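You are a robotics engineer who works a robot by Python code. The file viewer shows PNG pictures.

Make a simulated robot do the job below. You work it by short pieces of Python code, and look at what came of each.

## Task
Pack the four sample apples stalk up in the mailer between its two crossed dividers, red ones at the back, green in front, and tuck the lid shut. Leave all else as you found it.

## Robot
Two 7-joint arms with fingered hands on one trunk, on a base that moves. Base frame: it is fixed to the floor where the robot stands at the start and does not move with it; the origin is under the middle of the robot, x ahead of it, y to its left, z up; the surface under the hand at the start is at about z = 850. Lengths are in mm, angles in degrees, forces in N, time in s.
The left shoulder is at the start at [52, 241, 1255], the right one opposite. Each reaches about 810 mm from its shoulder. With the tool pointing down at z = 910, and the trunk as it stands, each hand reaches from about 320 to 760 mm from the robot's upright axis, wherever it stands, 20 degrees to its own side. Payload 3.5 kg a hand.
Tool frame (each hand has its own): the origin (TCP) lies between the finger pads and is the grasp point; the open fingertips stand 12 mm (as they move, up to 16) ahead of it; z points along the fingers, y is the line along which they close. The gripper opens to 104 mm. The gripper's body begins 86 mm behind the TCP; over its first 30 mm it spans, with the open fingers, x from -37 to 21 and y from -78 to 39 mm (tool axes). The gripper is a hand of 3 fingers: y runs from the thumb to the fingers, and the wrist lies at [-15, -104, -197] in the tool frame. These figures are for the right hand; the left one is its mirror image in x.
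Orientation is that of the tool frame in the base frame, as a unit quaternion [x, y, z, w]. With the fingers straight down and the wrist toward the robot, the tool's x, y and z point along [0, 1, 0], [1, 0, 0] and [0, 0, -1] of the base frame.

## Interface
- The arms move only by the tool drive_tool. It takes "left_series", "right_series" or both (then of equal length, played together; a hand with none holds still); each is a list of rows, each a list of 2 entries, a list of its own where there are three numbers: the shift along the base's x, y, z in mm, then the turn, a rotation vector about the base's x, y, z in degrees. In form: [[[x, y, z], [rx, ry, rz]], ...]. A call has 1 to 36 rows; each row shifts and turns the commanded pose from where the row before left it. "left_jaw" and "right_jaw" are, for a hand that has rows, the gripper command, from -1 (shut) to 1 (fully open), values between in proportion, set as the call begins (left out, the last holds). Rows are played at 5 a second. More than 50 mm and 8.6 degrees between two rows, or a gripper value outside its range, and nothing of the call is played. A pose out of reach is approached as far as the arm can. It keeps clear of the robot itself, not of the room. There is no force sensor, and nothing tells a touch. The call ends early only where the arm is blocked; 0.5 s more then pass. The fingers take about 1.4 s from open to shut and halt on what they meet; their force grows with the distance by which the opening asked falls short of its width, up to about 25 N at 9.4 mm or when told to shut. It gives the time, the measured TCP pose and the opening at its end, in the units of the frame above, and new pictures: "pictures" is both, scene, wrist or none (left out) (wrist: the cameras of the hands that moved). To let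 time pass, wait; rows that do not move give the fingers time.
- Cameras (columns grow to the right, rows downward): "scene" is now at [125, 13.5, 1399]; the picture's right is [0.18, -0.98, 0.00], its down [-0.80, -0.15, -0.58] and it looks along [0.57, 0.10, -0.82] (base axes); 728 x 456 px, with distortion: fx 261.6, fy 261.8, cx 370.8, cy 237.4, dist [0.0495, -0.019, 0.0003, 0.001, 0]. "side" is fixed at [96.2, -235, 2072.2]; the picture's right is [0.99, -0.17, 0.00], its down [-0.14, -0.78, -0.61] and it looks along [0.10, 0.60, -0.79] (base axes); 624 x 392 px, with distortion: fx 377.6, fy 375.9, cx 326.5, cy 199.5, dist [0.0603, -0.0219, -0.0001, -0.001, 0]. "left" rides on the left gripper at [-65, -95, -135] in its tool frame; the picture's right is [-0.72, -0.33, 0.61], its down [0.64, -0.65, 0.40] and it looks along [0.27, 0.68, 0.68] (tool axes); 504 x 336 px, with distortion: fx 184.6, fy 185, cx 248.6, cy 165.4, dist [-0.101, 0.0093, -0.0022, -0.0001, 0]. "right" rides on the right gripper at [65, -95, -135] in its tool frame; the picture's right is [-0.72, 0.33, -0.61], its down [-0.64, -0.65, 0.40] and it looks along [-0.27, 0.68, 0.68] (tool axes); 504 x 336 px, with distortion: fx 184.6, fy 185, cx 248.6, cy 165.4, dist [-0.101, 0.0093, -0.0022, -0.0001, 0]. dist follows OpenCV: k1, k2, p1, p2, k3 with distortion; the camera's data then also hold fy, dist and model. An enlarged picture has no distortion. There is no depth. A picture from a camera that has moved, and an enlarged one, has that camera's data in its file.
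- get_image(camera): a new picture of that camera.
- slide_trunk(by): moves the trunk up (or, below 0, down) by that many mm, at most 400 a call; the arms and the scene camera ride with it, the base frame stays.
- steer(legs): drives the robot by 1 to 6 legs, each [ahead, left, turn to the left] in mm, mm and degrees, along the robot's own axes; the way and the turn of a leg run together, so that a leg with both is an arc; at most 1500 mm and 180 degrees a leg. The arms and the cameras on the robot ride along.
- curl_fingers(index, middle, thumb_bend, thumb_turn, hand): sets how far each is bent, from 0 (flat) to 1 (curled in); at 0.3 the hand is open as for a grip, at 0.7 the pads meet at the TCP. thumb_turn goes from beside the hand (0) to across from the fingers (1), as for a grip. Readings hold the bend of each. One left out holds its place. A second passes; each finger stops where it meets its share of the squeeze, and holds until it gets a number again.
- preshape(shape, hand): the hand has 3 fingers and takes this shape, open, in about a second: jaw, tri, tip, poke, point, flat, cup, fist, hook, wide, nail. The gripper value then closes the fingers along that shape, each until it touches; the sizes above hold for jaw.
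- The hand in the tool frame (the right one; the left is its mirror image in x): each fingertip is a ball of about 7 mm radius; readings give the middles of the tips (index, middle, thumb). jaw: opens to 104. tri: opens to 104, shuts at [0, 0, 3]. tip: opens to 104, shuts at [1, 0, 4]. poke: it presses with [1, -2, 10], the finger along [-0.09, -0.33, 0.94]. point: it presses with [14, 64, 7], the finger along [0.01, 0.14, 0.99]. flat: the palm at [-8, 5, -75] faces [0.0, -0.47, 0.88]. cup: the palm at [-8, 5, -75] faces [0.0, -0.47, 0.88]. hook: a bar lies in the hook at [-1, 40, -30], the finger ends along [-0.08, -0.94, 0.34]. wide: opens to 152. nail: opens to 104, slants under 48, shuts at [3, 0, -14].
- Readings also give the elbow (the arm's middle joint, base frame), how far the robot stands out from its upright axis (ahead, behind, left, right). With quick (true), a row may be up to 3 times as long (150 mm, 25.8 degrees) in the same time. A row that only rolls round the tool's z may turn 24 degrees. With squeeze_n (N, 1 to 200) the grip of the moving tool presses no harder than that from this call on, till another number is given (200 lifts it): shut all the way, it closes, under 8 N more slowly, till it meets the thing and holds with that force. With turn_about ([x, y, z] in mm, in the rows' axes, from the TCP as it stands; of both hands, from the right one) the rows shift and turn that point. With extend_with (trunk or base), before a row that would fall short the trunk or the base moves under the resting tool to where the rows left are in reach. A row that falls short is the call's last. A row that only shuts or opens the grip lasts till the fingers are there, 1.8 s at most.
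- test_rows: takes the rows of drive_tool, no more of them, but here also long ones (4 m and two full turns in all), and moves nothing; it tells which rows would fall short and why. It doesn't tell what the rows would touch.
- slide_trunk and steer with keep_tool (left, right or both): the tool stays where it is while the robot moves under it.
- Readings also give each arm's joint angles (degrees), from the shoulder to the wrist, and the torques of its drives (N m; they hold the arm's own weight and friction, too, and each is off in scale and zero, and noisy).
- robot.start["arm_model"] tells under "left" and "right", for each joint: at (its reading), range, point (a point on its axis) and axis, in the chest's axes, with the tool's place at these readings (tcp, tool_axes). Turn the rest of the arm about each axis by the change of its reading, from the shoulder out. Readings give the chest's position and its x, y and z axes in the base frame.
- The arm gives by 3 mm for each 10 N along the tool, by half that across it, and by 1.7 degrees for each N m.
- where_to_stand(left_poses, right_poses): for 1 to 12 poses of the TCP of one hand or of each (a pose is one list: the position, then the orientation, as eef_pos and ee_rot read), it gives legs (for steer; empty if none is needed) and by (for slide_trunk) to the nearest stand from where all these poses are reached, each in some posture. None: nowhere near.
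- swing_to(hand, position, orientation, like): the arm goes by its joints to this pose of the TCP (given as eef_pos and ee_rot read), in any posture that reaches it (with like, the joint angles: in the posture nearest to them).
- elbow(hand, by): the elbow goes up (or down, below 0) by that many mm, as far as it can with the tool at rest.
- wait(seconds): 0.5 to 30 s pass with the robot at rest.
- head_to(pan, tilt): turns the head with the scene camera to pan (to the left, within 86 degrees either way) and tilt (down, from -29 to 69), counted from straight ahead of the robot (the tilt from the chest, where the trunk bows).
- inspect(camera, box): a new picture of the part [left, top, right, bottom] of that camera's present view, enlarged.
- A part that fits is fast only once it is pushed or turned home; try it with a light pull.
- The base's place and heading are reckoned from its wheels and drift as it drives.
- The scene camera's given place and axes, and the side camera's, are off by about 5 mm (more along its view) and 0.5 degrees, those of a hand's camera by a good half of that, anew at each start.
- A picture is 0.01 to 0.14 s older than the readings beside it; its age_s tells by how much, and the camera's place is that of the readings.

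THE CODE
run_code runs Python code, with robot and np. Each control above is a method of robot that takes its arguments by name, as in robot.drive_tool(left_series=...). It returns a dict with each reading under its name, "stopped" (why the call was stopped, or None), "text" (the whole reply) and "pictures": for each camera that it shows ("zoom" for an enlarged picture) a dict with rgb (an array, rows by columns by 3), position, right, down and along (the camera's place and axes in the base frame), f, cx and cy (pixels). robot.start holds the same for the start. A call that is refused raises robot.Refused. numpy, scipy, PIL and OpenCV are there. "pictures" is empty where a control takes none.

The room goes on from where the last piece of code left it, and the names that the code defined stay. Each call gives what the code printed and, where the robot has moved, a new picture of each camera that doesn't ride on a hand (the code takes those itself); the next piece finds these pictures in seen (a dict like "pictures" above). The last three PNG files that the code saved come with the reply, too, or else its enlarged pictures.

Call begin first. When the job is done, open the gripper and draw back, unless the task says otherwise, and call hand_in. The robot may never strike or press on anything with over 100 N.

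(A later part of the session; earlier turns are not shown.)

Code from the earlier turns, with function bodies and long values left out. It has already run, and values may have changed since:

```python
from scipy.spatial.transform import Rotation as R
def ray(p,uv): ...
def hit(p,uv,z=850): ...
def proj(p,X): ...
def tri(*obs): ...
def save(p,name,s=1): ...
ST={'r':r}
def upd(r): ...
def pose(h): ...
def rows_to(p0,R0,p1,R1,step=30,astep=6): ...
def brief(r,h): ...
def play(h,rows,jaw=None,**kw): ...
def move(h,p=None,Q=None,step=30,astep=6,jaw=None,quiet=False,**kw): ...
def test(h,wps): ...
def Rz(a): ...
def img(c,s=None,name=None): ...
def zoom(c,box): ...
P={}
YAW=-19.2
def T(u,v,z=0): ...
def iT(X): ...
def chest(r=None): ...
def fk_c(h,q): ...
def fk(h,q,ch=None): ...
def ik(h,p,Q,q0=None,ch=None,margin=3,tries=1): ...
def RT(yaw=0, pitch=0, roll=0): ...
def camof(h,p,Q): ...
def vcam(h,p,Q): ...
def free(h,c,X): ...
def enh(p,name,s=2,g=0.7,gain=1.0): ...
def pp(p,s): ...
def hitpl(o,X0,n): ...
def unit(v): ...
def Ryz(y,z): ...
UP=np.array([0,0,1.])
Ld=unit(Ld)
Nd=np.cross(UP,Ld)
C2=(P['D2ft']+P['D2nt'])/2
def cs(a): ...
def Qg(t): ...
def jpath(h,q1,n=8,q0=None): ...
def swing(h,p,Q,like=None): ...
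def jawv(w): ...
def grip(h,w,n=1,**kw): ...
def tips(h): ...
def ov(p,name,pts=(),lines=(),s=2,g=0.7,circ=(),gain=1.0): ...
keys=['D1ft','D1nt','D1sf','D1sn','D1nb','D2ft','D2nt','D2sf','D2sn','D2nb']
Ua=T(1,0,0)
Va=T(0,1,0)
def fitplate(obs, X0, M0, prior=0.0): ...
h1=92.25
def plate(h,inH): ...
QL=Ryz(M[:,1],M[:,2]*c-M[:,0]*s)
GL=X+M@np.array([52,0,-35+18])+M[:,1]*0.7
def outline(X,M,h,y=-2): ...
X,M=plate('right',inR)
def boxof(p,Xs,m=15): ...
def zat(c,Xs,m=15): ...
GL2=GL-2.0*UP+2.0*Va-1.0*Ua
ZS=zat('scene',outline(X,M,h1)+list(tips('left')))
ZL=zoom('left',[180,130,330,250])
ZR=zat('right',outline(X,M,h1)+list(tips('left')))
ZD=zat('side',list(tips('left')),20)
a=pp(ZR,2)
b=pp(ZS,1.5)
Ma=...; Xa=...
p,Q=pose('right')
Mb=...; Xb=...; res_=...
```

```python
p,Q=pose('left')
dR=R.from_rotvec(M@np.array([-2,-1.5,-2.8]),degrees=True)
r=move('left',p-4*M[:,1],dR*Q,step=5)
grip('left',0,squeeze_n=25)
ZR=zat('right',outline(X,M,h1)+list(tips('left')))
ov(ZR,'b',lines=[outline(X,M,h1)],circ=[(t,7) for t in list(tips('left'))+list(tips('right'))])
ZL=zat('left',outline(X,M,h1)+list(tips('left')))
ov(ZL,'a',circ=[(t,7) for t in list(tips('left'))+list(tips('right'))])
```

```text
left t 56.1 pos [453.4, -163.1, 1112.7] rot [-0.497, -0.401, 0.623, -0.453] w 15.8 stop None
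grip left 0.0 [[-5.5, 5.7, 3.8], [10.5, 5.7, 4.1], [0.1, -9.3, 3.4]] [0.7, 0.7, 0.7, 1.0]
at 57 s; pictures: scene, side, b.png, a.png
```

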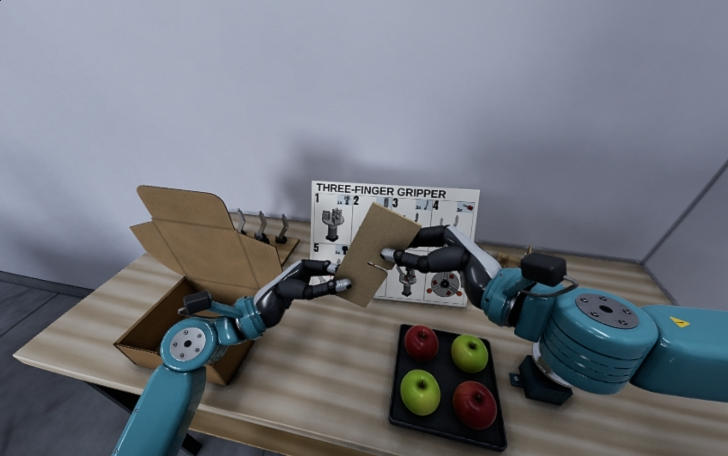

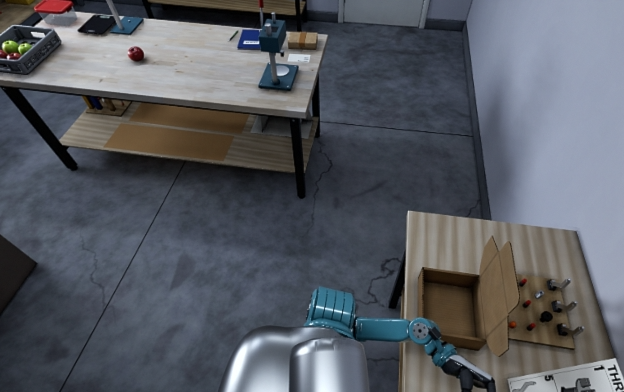

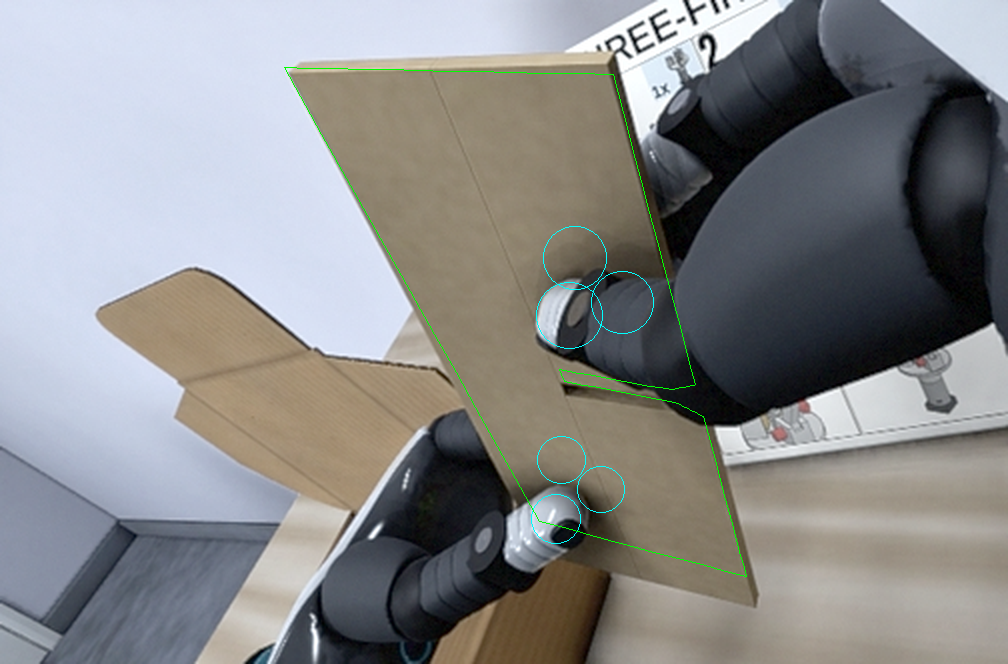

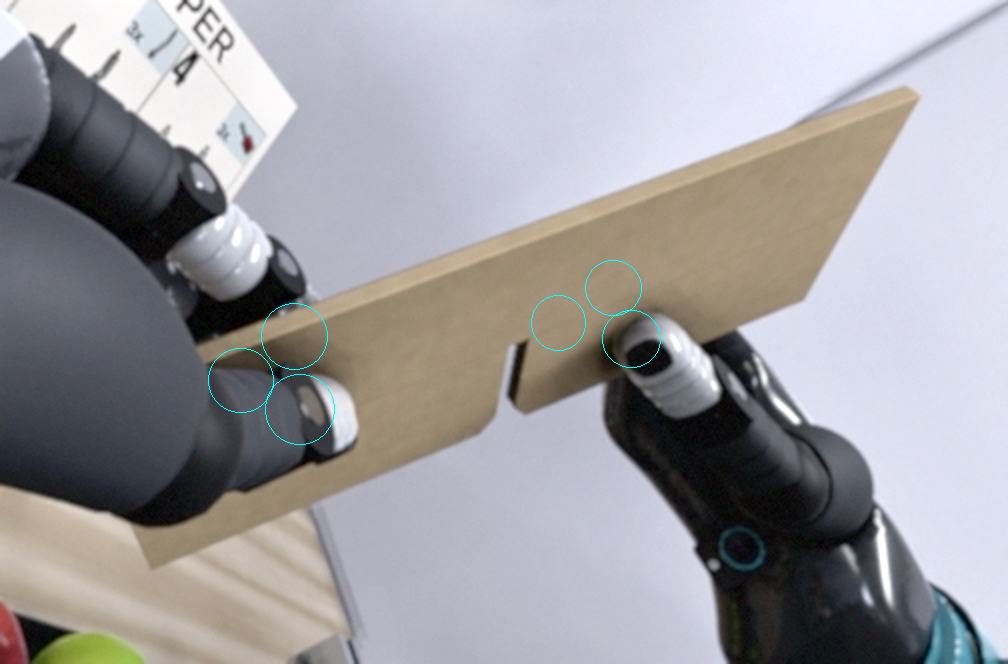

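```python
grip('right',26)
ZL1=zat('left',outline(X,M,h1)+list(tips('left')));enh(ZL1,'a')
p,Q=pose('right')
r=move('right',p-Q.apply([0,0,80]),Q,step=15)
ZL2=zat('left',outline(X,M,h1)+list(tips('left')));enh(ZL2,'b')
```

```text
grip right 27.3 [[4.9, 20.0, 4.1], [-10.7, 19.9, 3.8], [-0.2, -21.3, 3.3]] [0.61, 0.6, 0.59, 1.0]
right t 60.3 pos [415.1, -300.6, 1194.5] rot [0.627, 0.444, 0.52, -0.373] w 27.5 stop None
at 60 s; pictures: scene, side, a.png, b.png
```

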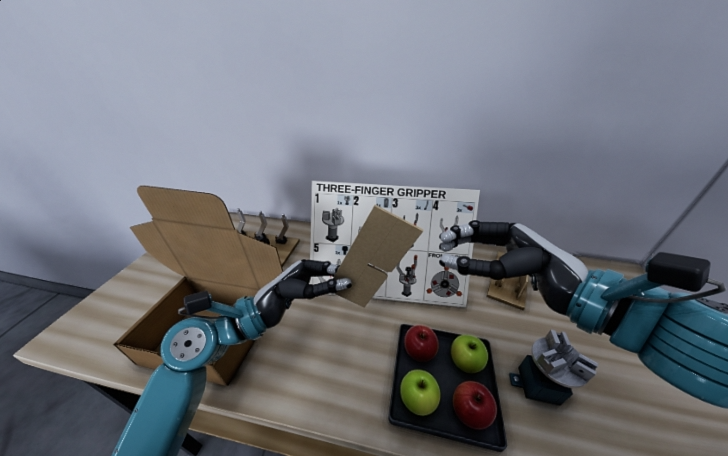

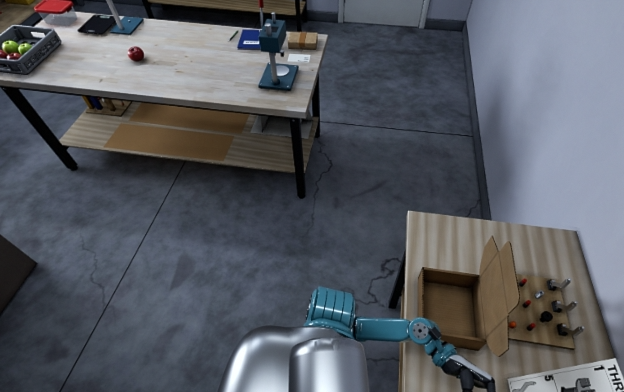

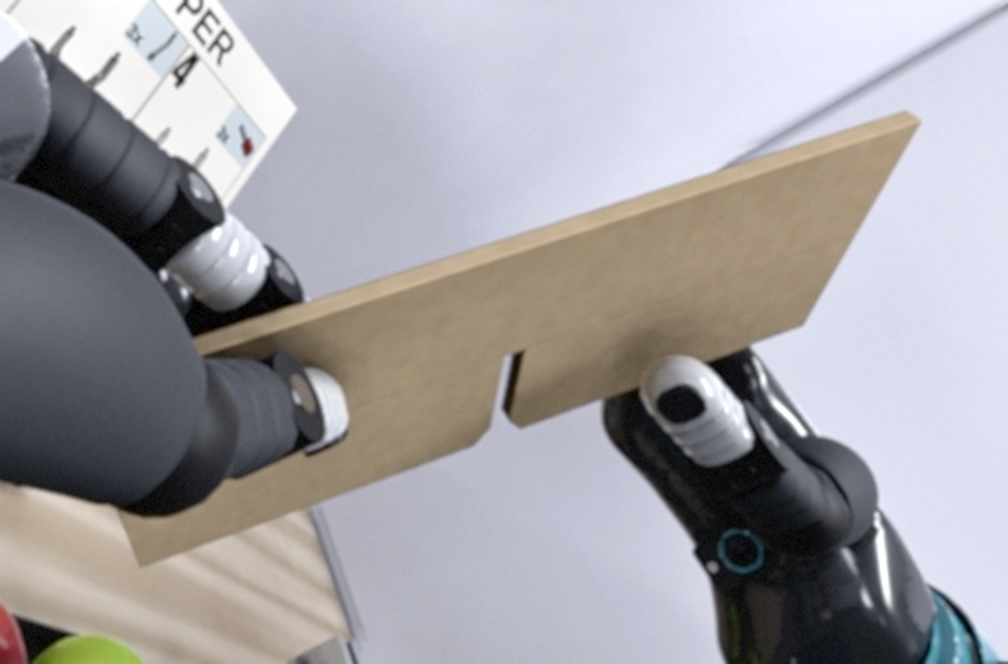

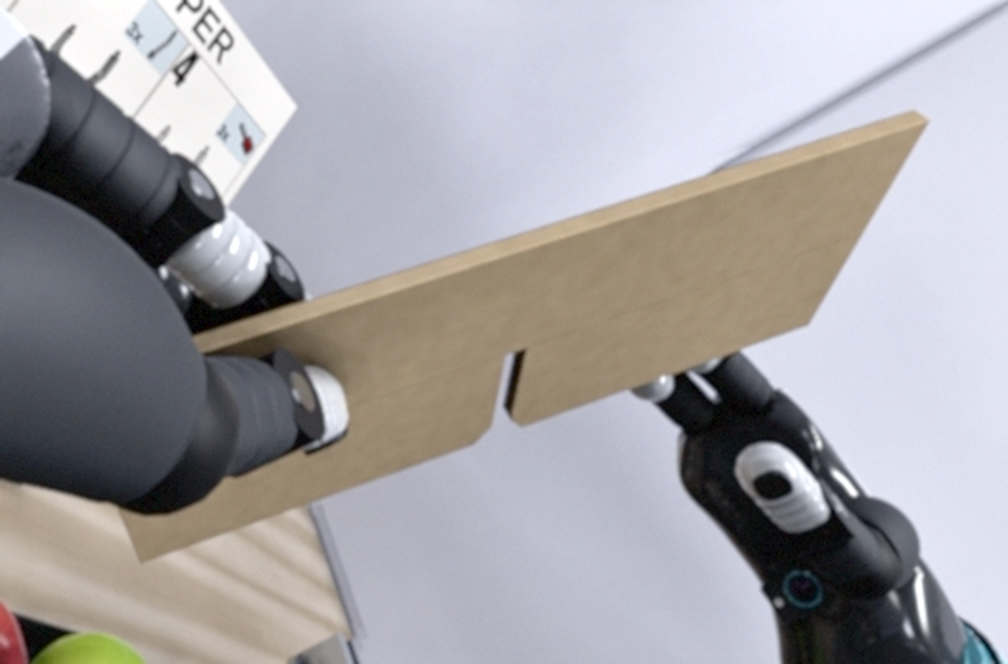

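```python
c,s=cs(35)
QLx=Ryz(Ua,-UP*c-Va*s)
t=test('left',[(T(470,110,1060),QLx)])
if 'every row is in reach' in t['text']:
    r=move('left',T(470,110,1060),QLx,step=20,astep=5);print(r['left_joint angles'],r['left_fingertips'])
G2=C2-45*Ld-17*UP+0.7*Nd
t=test('right',[(T(560,-300,1200),Ryz(Ua+Va,Va*.7+Ua*.1-UP*.7)),(T(720,-400,1110),Qg(35)),(G2+60*UP,None),(G2,None)])
if 'every row is in reach' in t['text']:
    r=move('right',T(560,-300,1200),Ryz(Ua+Va,Va*.7+Ua*.1-UP*.7),step=40,astep=8)
    r=move('right',T(720,-400,1110),Qg(35),step=40,astep=8)
    r=move('right',G2+45*UP,Qg(35),step=25)
    r=upd(robot.head_to(pan=-15,tilt=40))
    Z10=zoom('right',[60,120,300,290])
    ov(Z10,'a',[P[k] for k in keys],circ=[(t,7) for t in tips('right')])
    Z11=zoom('scene',[355,185,445,270])
    ov(Z11,'b',[P[k] for k in keys],circ=[(t,7) for t in tips('right')],s=1.5)
    PL=img('left',2,'l')
```

```text
every row is in reach
left fingertips at the last pose, as now bent (base frame): [[483.0, -57.0, 1060.0], [489.0, -44.0, 1051.0], [474.0, -48.0, 1058.0]]
left t 63.4 pos [481.7, -49.6, 1059.7] rot [0.775, 0.556, -0.244, 0.174] w 0.0 stop None
[6.9, 51.9, 9.0, 136.9, 67.4, -74.4, 50.0] [[-5.1, 4.9, 3.9], [12.0, 5.4, 2.4], [0.7, -6.9, 2.6]]
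every row is in reach
right fingertips at the last pose, as now bent (base frame): [[606.0, -609.0, 910.0], [617.0, -617.0, 919.0], [585.0, -644.0, 913.0]]
right t 65.4 pos [431.2, -469.6, 1199.5] rot [0.554, 0.738, 0.381, -0.064] w 28.3 stop None
right t 67.8 pos [546.3, -612.3, 1110.8] rot [0.296, 0.907, -0.095, 0.285] w 28.3 stop None
right t 69.6 pos [597.2, -626.7, 959.1] rot [0.297, 0.906, -0.093, 0.286] w 28.3 stop None
at 71 s; pictures: scene, side, a.png, b.png, l.png
```

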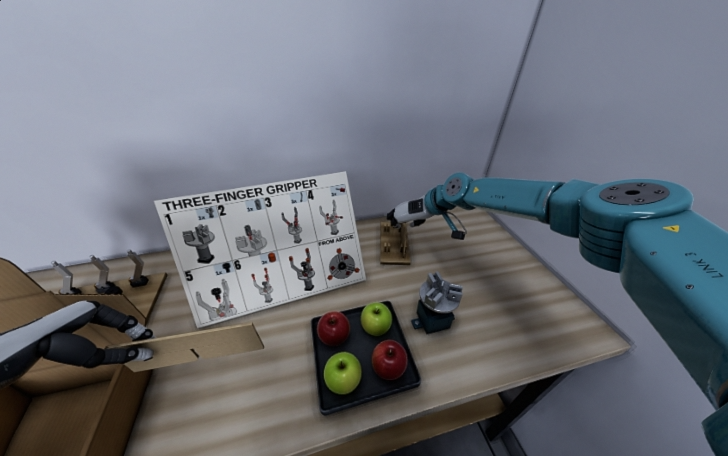

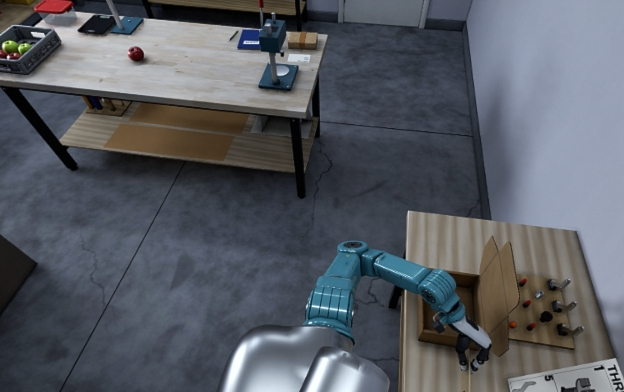

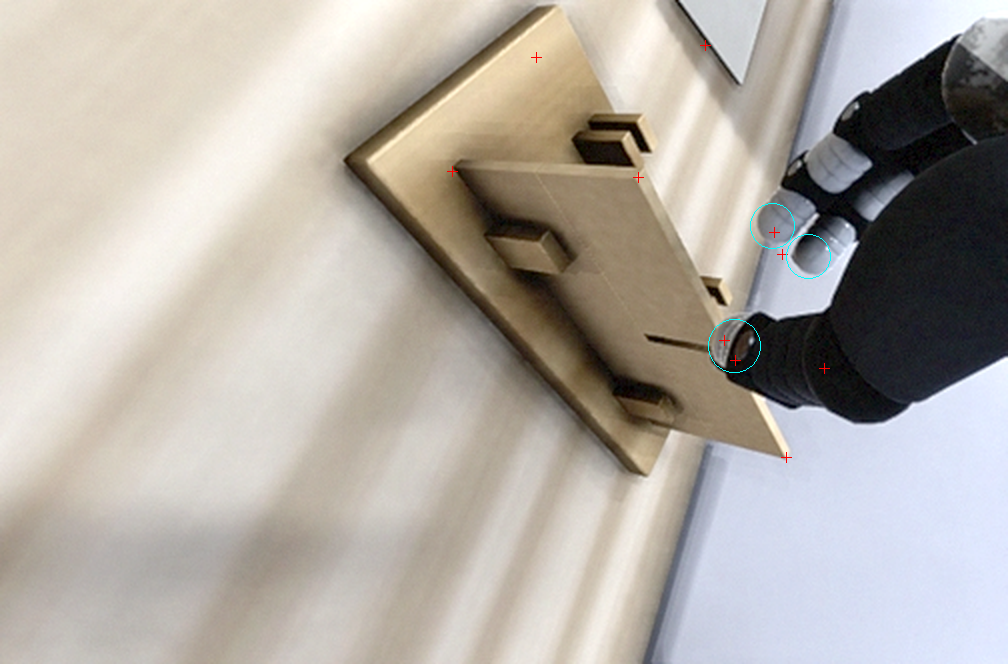

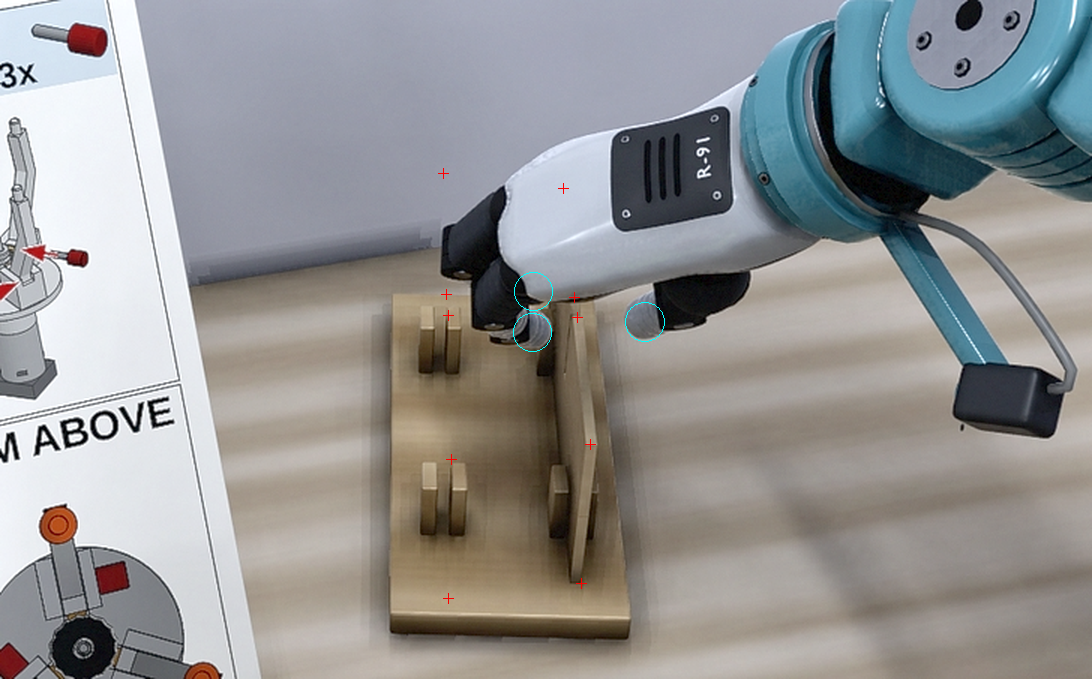

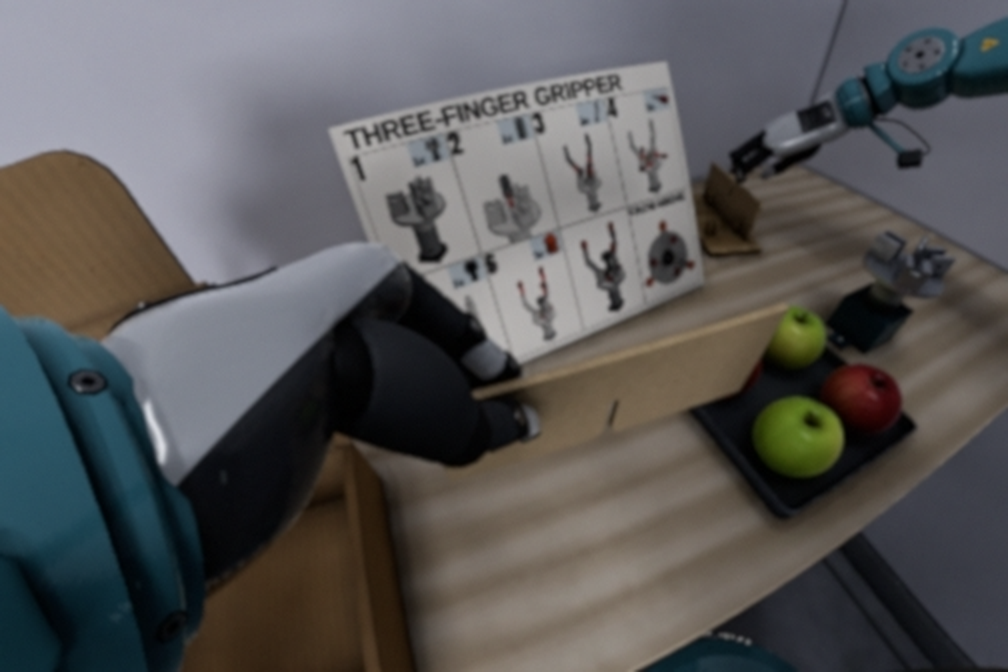

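```python
r=move('right',G2+15*UP,Qg(35),step=12)
r=move('right',G2+1*UP,Qg(35),step=7)
print(pose('right')[0]-G2)
grip('right',0,squeeze_n=18)
r=play('right',[[[0,0,5],[0,0,0]]]*4);brief(r,'right')
Z10=zoom('right',[120,110,330,270]);enh(Z10,'a')
Z11=zoom('scene',[355,195,445,270])
ov(Z11,'b',[P[k] for k in keys],circ=[(t,7) for t in tips('right')],s=1.5)
```

```text
right t 71.9 pos [596.2, -625.2, 930.0] rot [0.293, 0.908, -0.091, 0.285] w 28.3 stop None
right t 72.9 pos [595.5, -626.6, 915.8] rot [0.295, 0.908, -0.091, 0.285] w 28.3 stop None
[-0.5 -1.1  1. ]
grip right 0.0 [[4.4, 4.4, 3.2], [-11.4, 4.9, 4.0], [-0.6, -8.7, 2.8]] [0.71, 0.71, 0.69, 1.0]
right t 75.8 pos [595.0, -626.5, 935.3] rot [0.293, 0.909, -0.091, 0.283] w 0.0 stop None
at 76 s; pictures: scene, side, a.png, b.png
```

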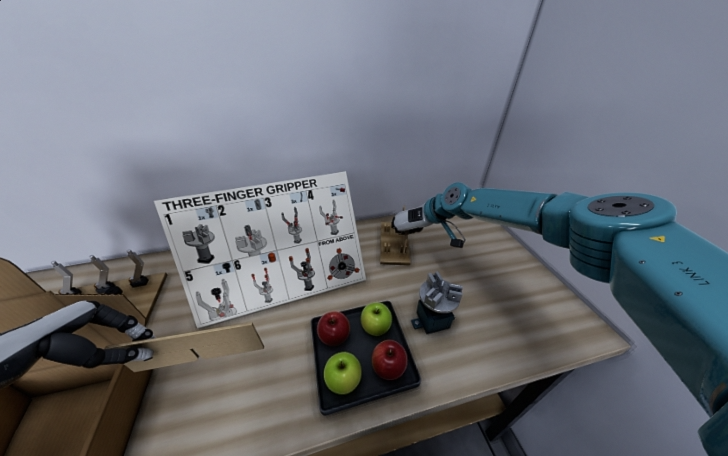

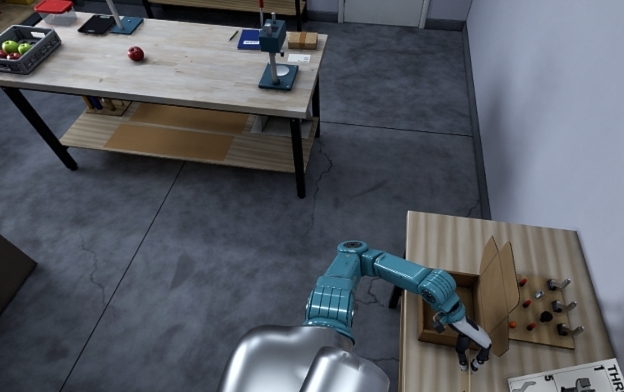

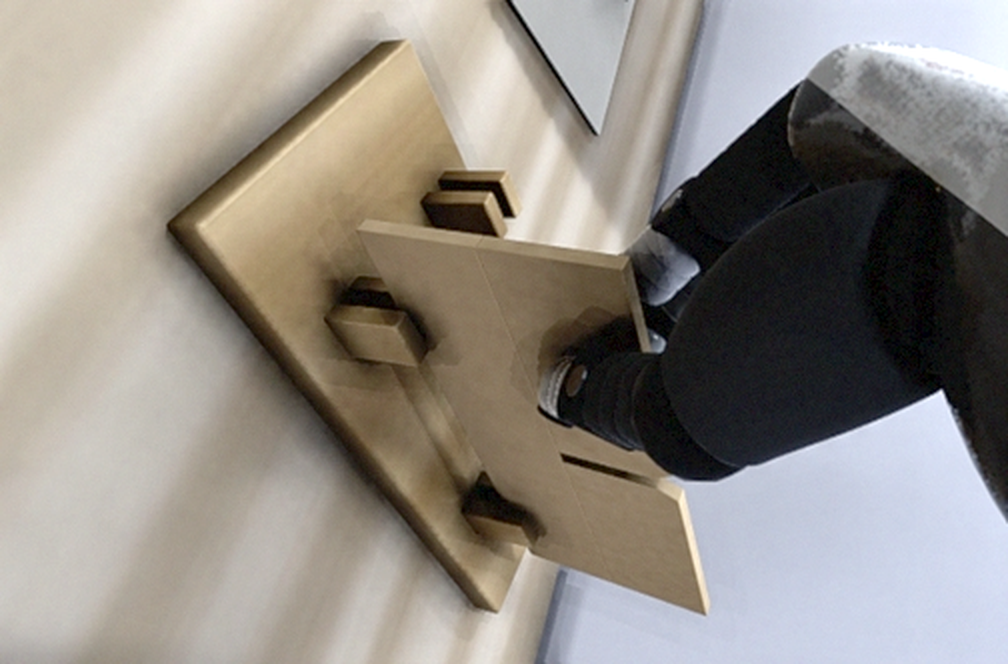

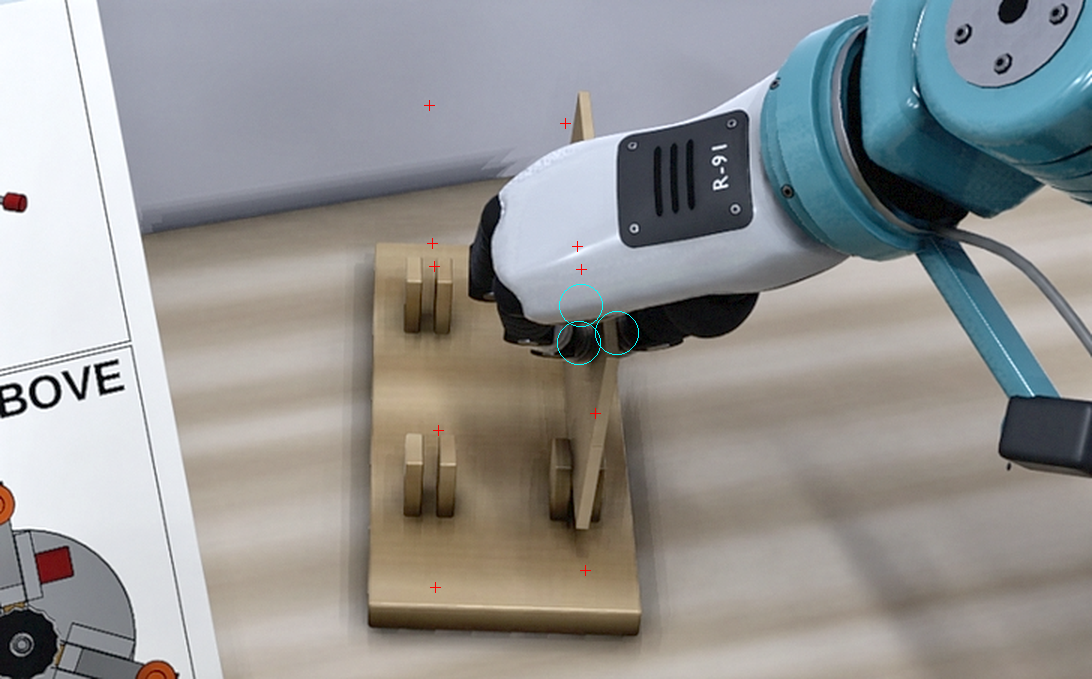

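```python
r=play('right',[[[0,0,6],[0,0,0]]]*4+[[[0,0,15],[0,0,0]]]*4);brief(r,'right')
r=move('right',T(720,-400,1120),step=20)
c,s=cs(35)
QRx=Ryz(Va,-UP*c+Ua*s)
t=test('right',[(T(560,-230,1130),QRx)])
if 'every row is in reach' in t['text']:
    r=move('right',T(560,-230,1130),QRx,step=20,astep=5)
    print(r['right_joint angles'],r['stands out'])
```

```text
right t 77.8 pos [595.9, -624.0, 1021.0] rot [0.294, 0.908, -0.09, 0.284] w 0.0 stop None
right t 79.5 pos [548.4, -614.7, 1119.8] rot [0.296, 0.907, -0.093, 0.285] w 0.0 stop None
every row is in reach
right fingertips at the last pose, as now bent (base frame): [[451.0, -398.0, 1123.0], [464.0, -402.0, 1133.0], [451.0, -411.0, 1127.0]]
right t 82.4 pos [450.6, -401.5, 1131.7] rot [0.158, 0.94, -0.05, 0.297] w 0.0 stop None
[130.6, 47.5, -123.0, 120.9, -91.4, 26.8, 155.3] [508.0, 240.0, 557.0, 519.0]
at 82 s; pictures: scene, side
```

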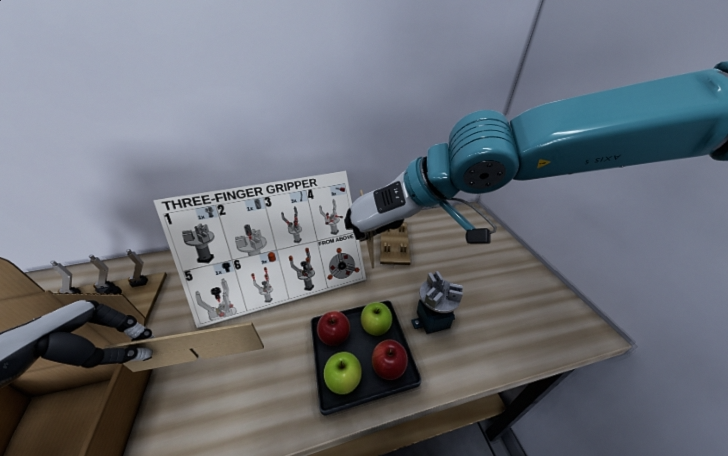

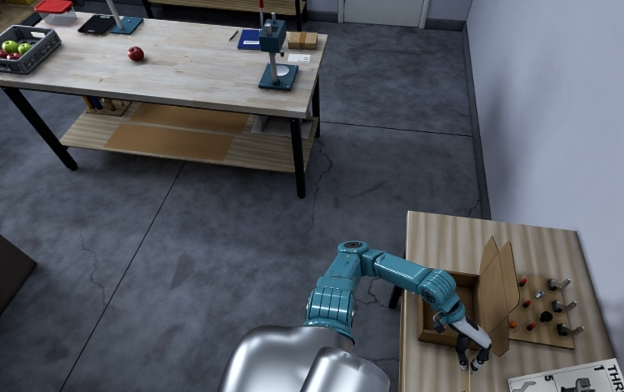

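```python
def ch_at(u,v,dz=0):
    c,A=chest();xy=ST['r']['robot x, y, heading'];cur=iT([xy[0],xy[1],0])
    return c+T(u-cur[0],v-cur[1],dz),A
for st in [(20,150),(0,100),(0,200)]:
    ch=ch_at(*st);print(st)
    for nm,h,p,Q in [('Rx','right',T(445,70,903),QRx),('Lx','left',T(490,122,903),QLx),('Lx_up','left',T(490,122,990),QLx),('Rbox','right',T(441,337,905),Ryz(Va,-UP)),('Rbox_up','right',T(441,337,1020),Ryz(Va,-UP)),('Rbox20','right',T(441,337,905),Ryz(Va,-UP+.3*Ua)),('apple','right',T(537,-242,890),RT(0))]:
        e,q=ik(h,p,Q,ch=ch,tries=3);print('  ',nm,round(e,1),q,iT(fk(h,q,ch)[2][3]))
```

```text
(20, 150)
   Rx 0.0 [  59.9   48.5  -88.1  122.3 -151.3   38.8  169. ] [ 253.9 -293.8 1127. ]
   Lx 0.0 [ 22.9   9.2 -38.6 105.1  14.3 -63.6  55.7] [184.6 424.5 974.5]
   Lx_up 0.0 [ 40.8  18.2 -49.7 114.3  23.1 -74.2  73.8] [ 257.7  467.4 1026.2]
   Rbox 0.0 [  88.8  -10.2 -113.9   64.2  -68.4   31.9  153. ] [ 361.5   -7.8 1210. ]
   Rbox_up 0.0 [ 102.2   -6.6 -106.8   72.9  -65.6   39.8  160.1] [ 367.7  -25.1 1281.6]
   Rbox20 0.0 [  65.1   -3.7  -84.3   79.6 -130.9   52.4  169. ] [ 332.5  -39.2 1106.2]
   apple 40.0 [ 105.7   60.1 -144.    82.9  -53.3    9.   169. ] [ 239.1 -340.1 1261.3]
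(0, 100)
   Rx 0.0 [  60.    37.9  -86.   115.6 -150.7   43.2  169. ] [ 262.5 -299.8 1108.5]
   Lx 0.0 [ 22.3  13.  -31.4 104.8  22.2 -62.7  48.2] [162.7 397.4 977.2]
   Lx_up 0.0 [ 34.3  18.8 -36.4 114.   27.8 -74.6  60.4] [ 213.8  424.8 1011. ]
   Rbox 4.6 [ 74.3 -20.  -90.   42.5 -88.2  47.1 144.8] [ 307.9   -6.9 1156.5]
   Rbox_up 0.0 [  95.7  -18.4 -100.2   50.8  -66.1   48.4  151.4] [ 329.5  -14.8 1251.3]
   Rbox20 0.0 [  77.1  -15.7  -99.    60.5 -113.6   39.   169. ] [ 319.6  -28.3 1161.8]
   apple 0.0 [ 108.5   50.9 -144.    95.7   39.6  -26.6   85.7] [ 255.9 -360.4 1278.2]
(0, 200)
   Rx 0.0 [  72.7   55.4 -101.2  119.3 -146.5   26.6  169. ] [ 230.3 -269.2 1174.5]
   Lx 0.0 [ 28.4   2.  -42.3  94.9  10.6 -61.7  58.4] [190.5 435.2 984.7]
   Lx_up 0.0 [ 46.5  10.6 -54.6 104.   20.9 -72.2  76.5] [ 262.9  476.6 1039. ]
   Rbox 0.0 [  89.8   -1.8 -113.7   69.8  -66.6   32.   148.1] [ 350.6   -1.4 1214. ]
   Rbox_up 0.0 [ 102.3    1.9 -106.9   78.1  -64.3   40.4  155.4] [ 353.5  -19.5 1282.8]
   Rbox20 0.0 [ 111.3  -16.1 -144.    85.3    2.2   -5.4  100.5] [ 332.7   62.9 1310.9]
   apple 22.5 [ 105.    58.8 -144.    75.6  -53.4   11.5  169. ] [ 224.6 -286.4 1260.3]
at 82 s; pictures: none, as the robot has not moved
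```

```python
def goto(u,v,hd=YAW):
    xy=ST['r']['robot x, y, heading'];d=Rz(-xy[2]).apply(T(u,v,0)-np.array([xy[0],xy[1],0]))
    r=upd(robot.steer(legs=[[float(d[0]),float(d[1]),float(hd-xy[2])]]));xy=r['robot x, y, heading'];print('base',iT([xy[0],xy[1],0]),xy[2],r['stopped']);return r
r=goto(20,150)
r=upd(robot.head_to(pan=0,tilt=52))
print(iT(pose('right')[0]),iT(pose('left')[0]))
pt=T(470,-20,1130)
e,q=ik('right',pt,QRx,q0=[90,48,-90,122,29,-39,-11]);print(e,q);jpath('right',q)
```

```text
base [ 17.1 157.4   0. ] -19.2 None
[ 503.9   48.4 1131.5] [ 414.9  391.4 1060.9]
0.0005469926566864861 [ 95.6  68.2 -80.2 128.5  88.2 -49.3 -38.5]
0.0 tcp [ 504.4   48.1 1130.2] cam [ 374.2  -47.4 1203.8] wr [ 404.2  -56.7 1300.6] el [ 261.8 -287.8 1368.6]
0.12 tcp [ 478.9   96.1 1158.7] cam [ 368.7  -34.7 1205.5] wr [ 400.6  -59.5 1299. ] el [ 261.7 -296.8 1351.5]
0.25 tcp [ 477.3  121.9 1203.9] cam [ 370.9  -19.9 1210.3] wr [ 396.9  -64.4 1298.2] el [ 259.5 -305.5 1334.9]
0.38 tcp [ 497.4  119.3 1244.3] cam [ 379.5  -10.4 1217.2] wr [ 393.2  -71.2 1297.9] el [ 255.4 -313.9 1319.1]
0.5 tcp [ 527.1   92.7 1261.3] cam [ 390.3  -12.8 1221. ] wr [ 389.3  -79.7 1297.9] el [ 249.5 -322.1 1304.3]
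0.62 tcp [ 549.2   53.8 1247.8] cam [ 394.9  -28.2 1217.3] wr [ 385.1  -89.6 1298.2] el [ 241.9 -330.  1290.7]
0.75 tcp [ 549.5   16.6 1210.7] cam [ 386.4  -53.2 1208.5] wr [ 380.4 -100.6 1298.6] el [ 232.8 -337.6 1278.5]
0.88 tcp [ 522.1   -9.1 1165.8] cam [ 365.   -83.1 1202.1] wr [ 375.2 -112.3 1299.3] el [ 222.3 -344.7 1267.9]
1.0 tcp [ 470.  -20. 1130.] cam [ 339.3 -115.  1203.3] wr [ 369.3 -124.4 1300.3] el [ 210.7 -351.4 1259. ]
at 86 s; pictures: scene, side
```

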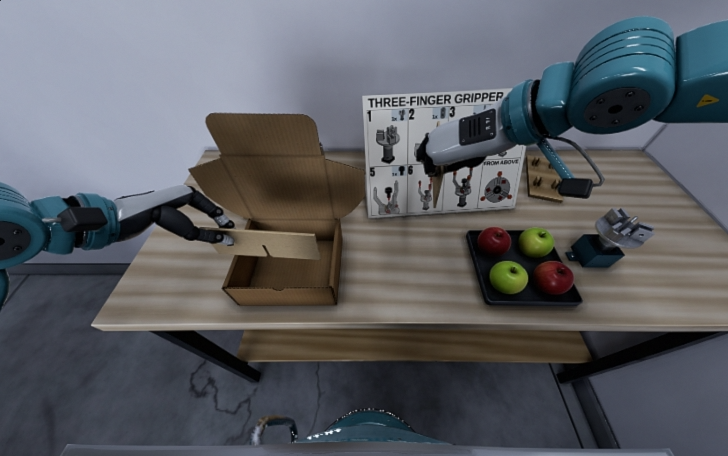

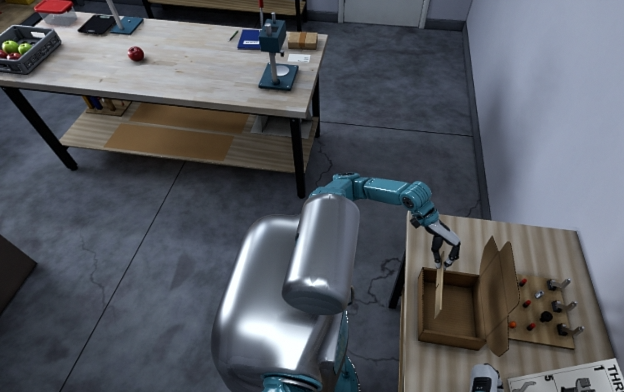

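```python
r=move('right',T(480,-70,1130),QRx,step=20)
pt=T(470,-70,1130)
e,q=ik('right',pt,QRx,q0=[90,48,-90,122,29,-39,-11]);print(e,q)
r=swing('right',pt,QRx,q)
Z10=zoom('right',[120,110,330,270]);enh(Z10,'a')
ZL2=zoom('left',[200,120,420,270]);enh(ZL2,'b')
print(r['right_fingertips'],r['left_fingertips'])
```

```text
right t 87.6 pos [431.5, -224.2, 1130.8] rot [0.157, 0.941, -0.049, 0.296] w 0.0 stop None
0.0006901792097530234 [ 93.1  76.1 -77.7 126.   98.  -49.5 -52.3]
Traceback (most recent call last):
  File "code39", line 5, in <module>
    r=swing('right',pt,QRx,q)
  File "code21", line 5, in swing
    r=upd(robot.swing_to(**a)); brief(r,h); print('  q',r[h+'_joint angles'],'elbow',iT(r[h+'_elbow'])); return r
          ~~~~~~~~~~~~~~^^^^^
Refused: it found no way there; nothing moved
at 88 s; pictures: scene, side
```

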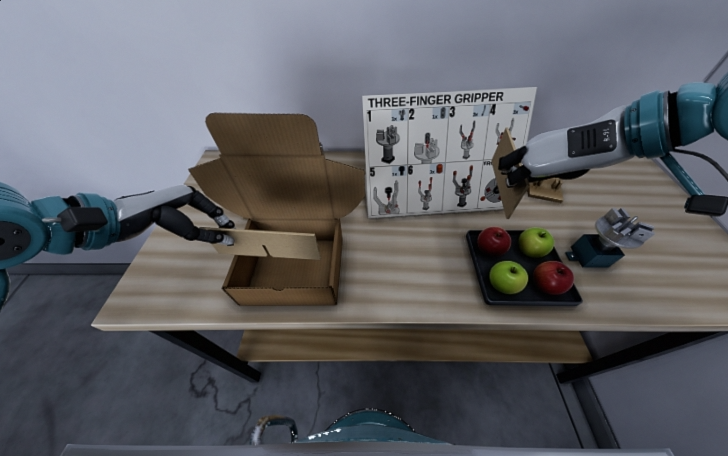

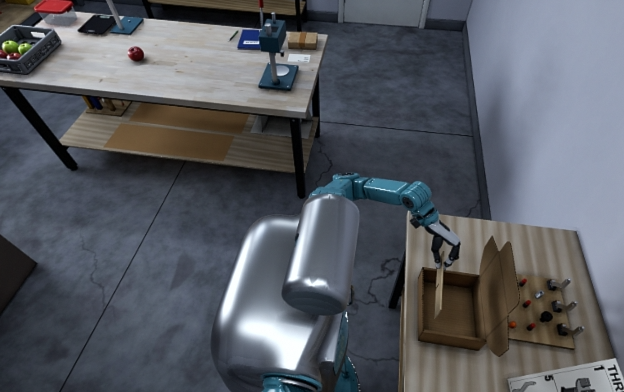

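```python
print(ST['r']['right_joint angles'])
t=test('right',[(T(445,70,1000),QRx),(T(445,70,903),QRx)])
t=test('right',[(T(470,-20,1100),Ryz(Va,-UP+.7*Ua+.5*Va)),(T(445,70,1000),QRx),(T(445,70,903),QRx)])
e,q=ik('right',T(450,0,1060),QRx,q0=[70,48,-85,122,40,-39,-20]);print(e,q);jpath('right',q)
```

```text
[130.7, 72.6, -120.8, 123.3, -73.4, 38.5, 122.4]
every row is in reach
right fingertips at the last pose, as now bent (base frame): [[440.0, -75.0, 894.0], [454.0, -83.0, 906.0], [439.0, -90.0, 898.0]]
every row is in reach
right fingertips at the last pose, as now bent (base frame): [[440.0, -75.0, 894.0], [454.0, -83.0, 906.0], [439.0, -90.0, 898.0]]
0.0002762478362799593 [ 80.3  67.  -78.6 134.2  69.3 -45.  -29.5]
0.0 tcp [ 481.4  -70.  1129.1] cam [ 351.3 -165.7 1202.5] wr [ 381.3 -175.  1299.4] el [ 173.5 -362.4 1307.2]
0.12 tcp [ 471.7   -9.6 1155.7] cam [ 355.7 -138.2 1194.2] wr [ 379.9 -163.2 1290. ] el [ 181.7 -360.6 1300.1]
0.25 tcp [ 473.8   28.1 1189.2] cam [ 361.9 -109.6 1189.3] wr [ 377.6 -152.  1280.6] el [ 189.2 -358.8 1291.7]
0.38 tcp [ 488.1   42.5 1214.8] cam [ 369.2  -85.9 1186.2] wr [ 374.5 -141.7 1271.4] el [ 196.  -357.  1282.3]
0.5 tcp [ 508.3   39.  1220. ] cam [ 375.2  -71.5 1180.7] wr [ 370.7 -132.2 1262.4] el [ 201.8 -355.2 1271.8]
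0.62 tcp [ 523.6   25.9 1199.9] cam [ 375.5  -67.  1169.5] wr [ 366.2 -123.7 1253.8] el [ 206.5 -353.5 1260.3]
0.75 tcp [ 522.6   11.9 1158.6] cam [ 365.6  -70.8 1154.3] wr [ 361.1 -116.2 1245.5] el [ 209.9 -351.8 1248.1]
0.88 tcp [ 498.3    2.6 1107.3] cam [ 345.2  -80.7 1140.5] wr [ 355.4 -109.8 1237.7] el [ 212.  -350.2 1235.2]
1.0 tcp [ 450.    0. 1060.] cam [ 319.3  -95.  1133.3] wr [ 349.3 -104.4 1230.3] el [ 212.6 -348.6 1221.8]
at 88 s; pictures: scene, side
```

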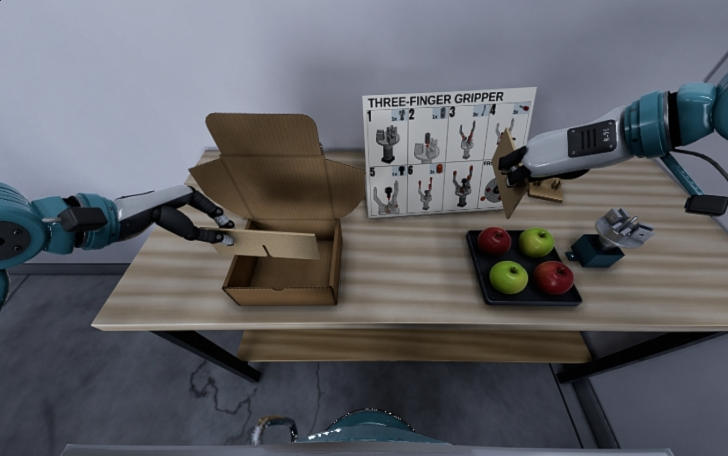

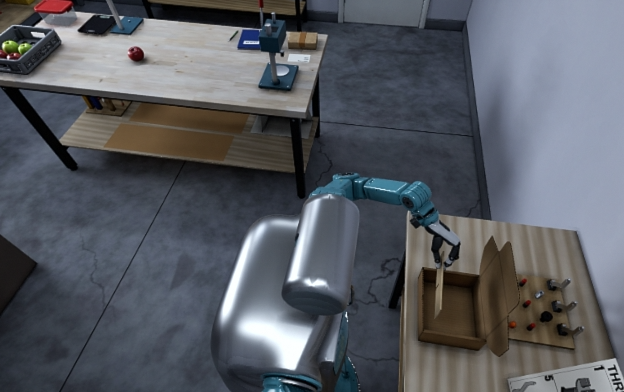

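```python
r=move('right',T(445,70,1030),QRx,step=20)
r=move('right',T(445,70,955),QRx,step=15)
print(r['right_joint angles'],iT(r['right_elbow']))
Z10=zoom('right',[120,110,330,270]);enh(Z10,'a')
ZL2=zoom('left',[200,120,420,270]);enh(ZL2,'b')
ZS=zoom('scene',[200,190,480,330]);enh(ZS,'c',1.5)
```

```text
right t 90.3 pos [443.0, -80.7, 1028.2] rot [0.162, 0.939, -0.05, 0.299] w 0.0 stop None
right t 91.6 pos [442.3, -79.8, 956.3] rot [0.159, 0.94, -0.052, 0.296] w 0.0 stop None
[58.7, 50.6, -76.8, 128.8, -140.6, 47.5, 162.0] [ 247.8 -296.2 1134.4]
at 92 s; pictures: scene, side, a.png, b.png, c.png
```

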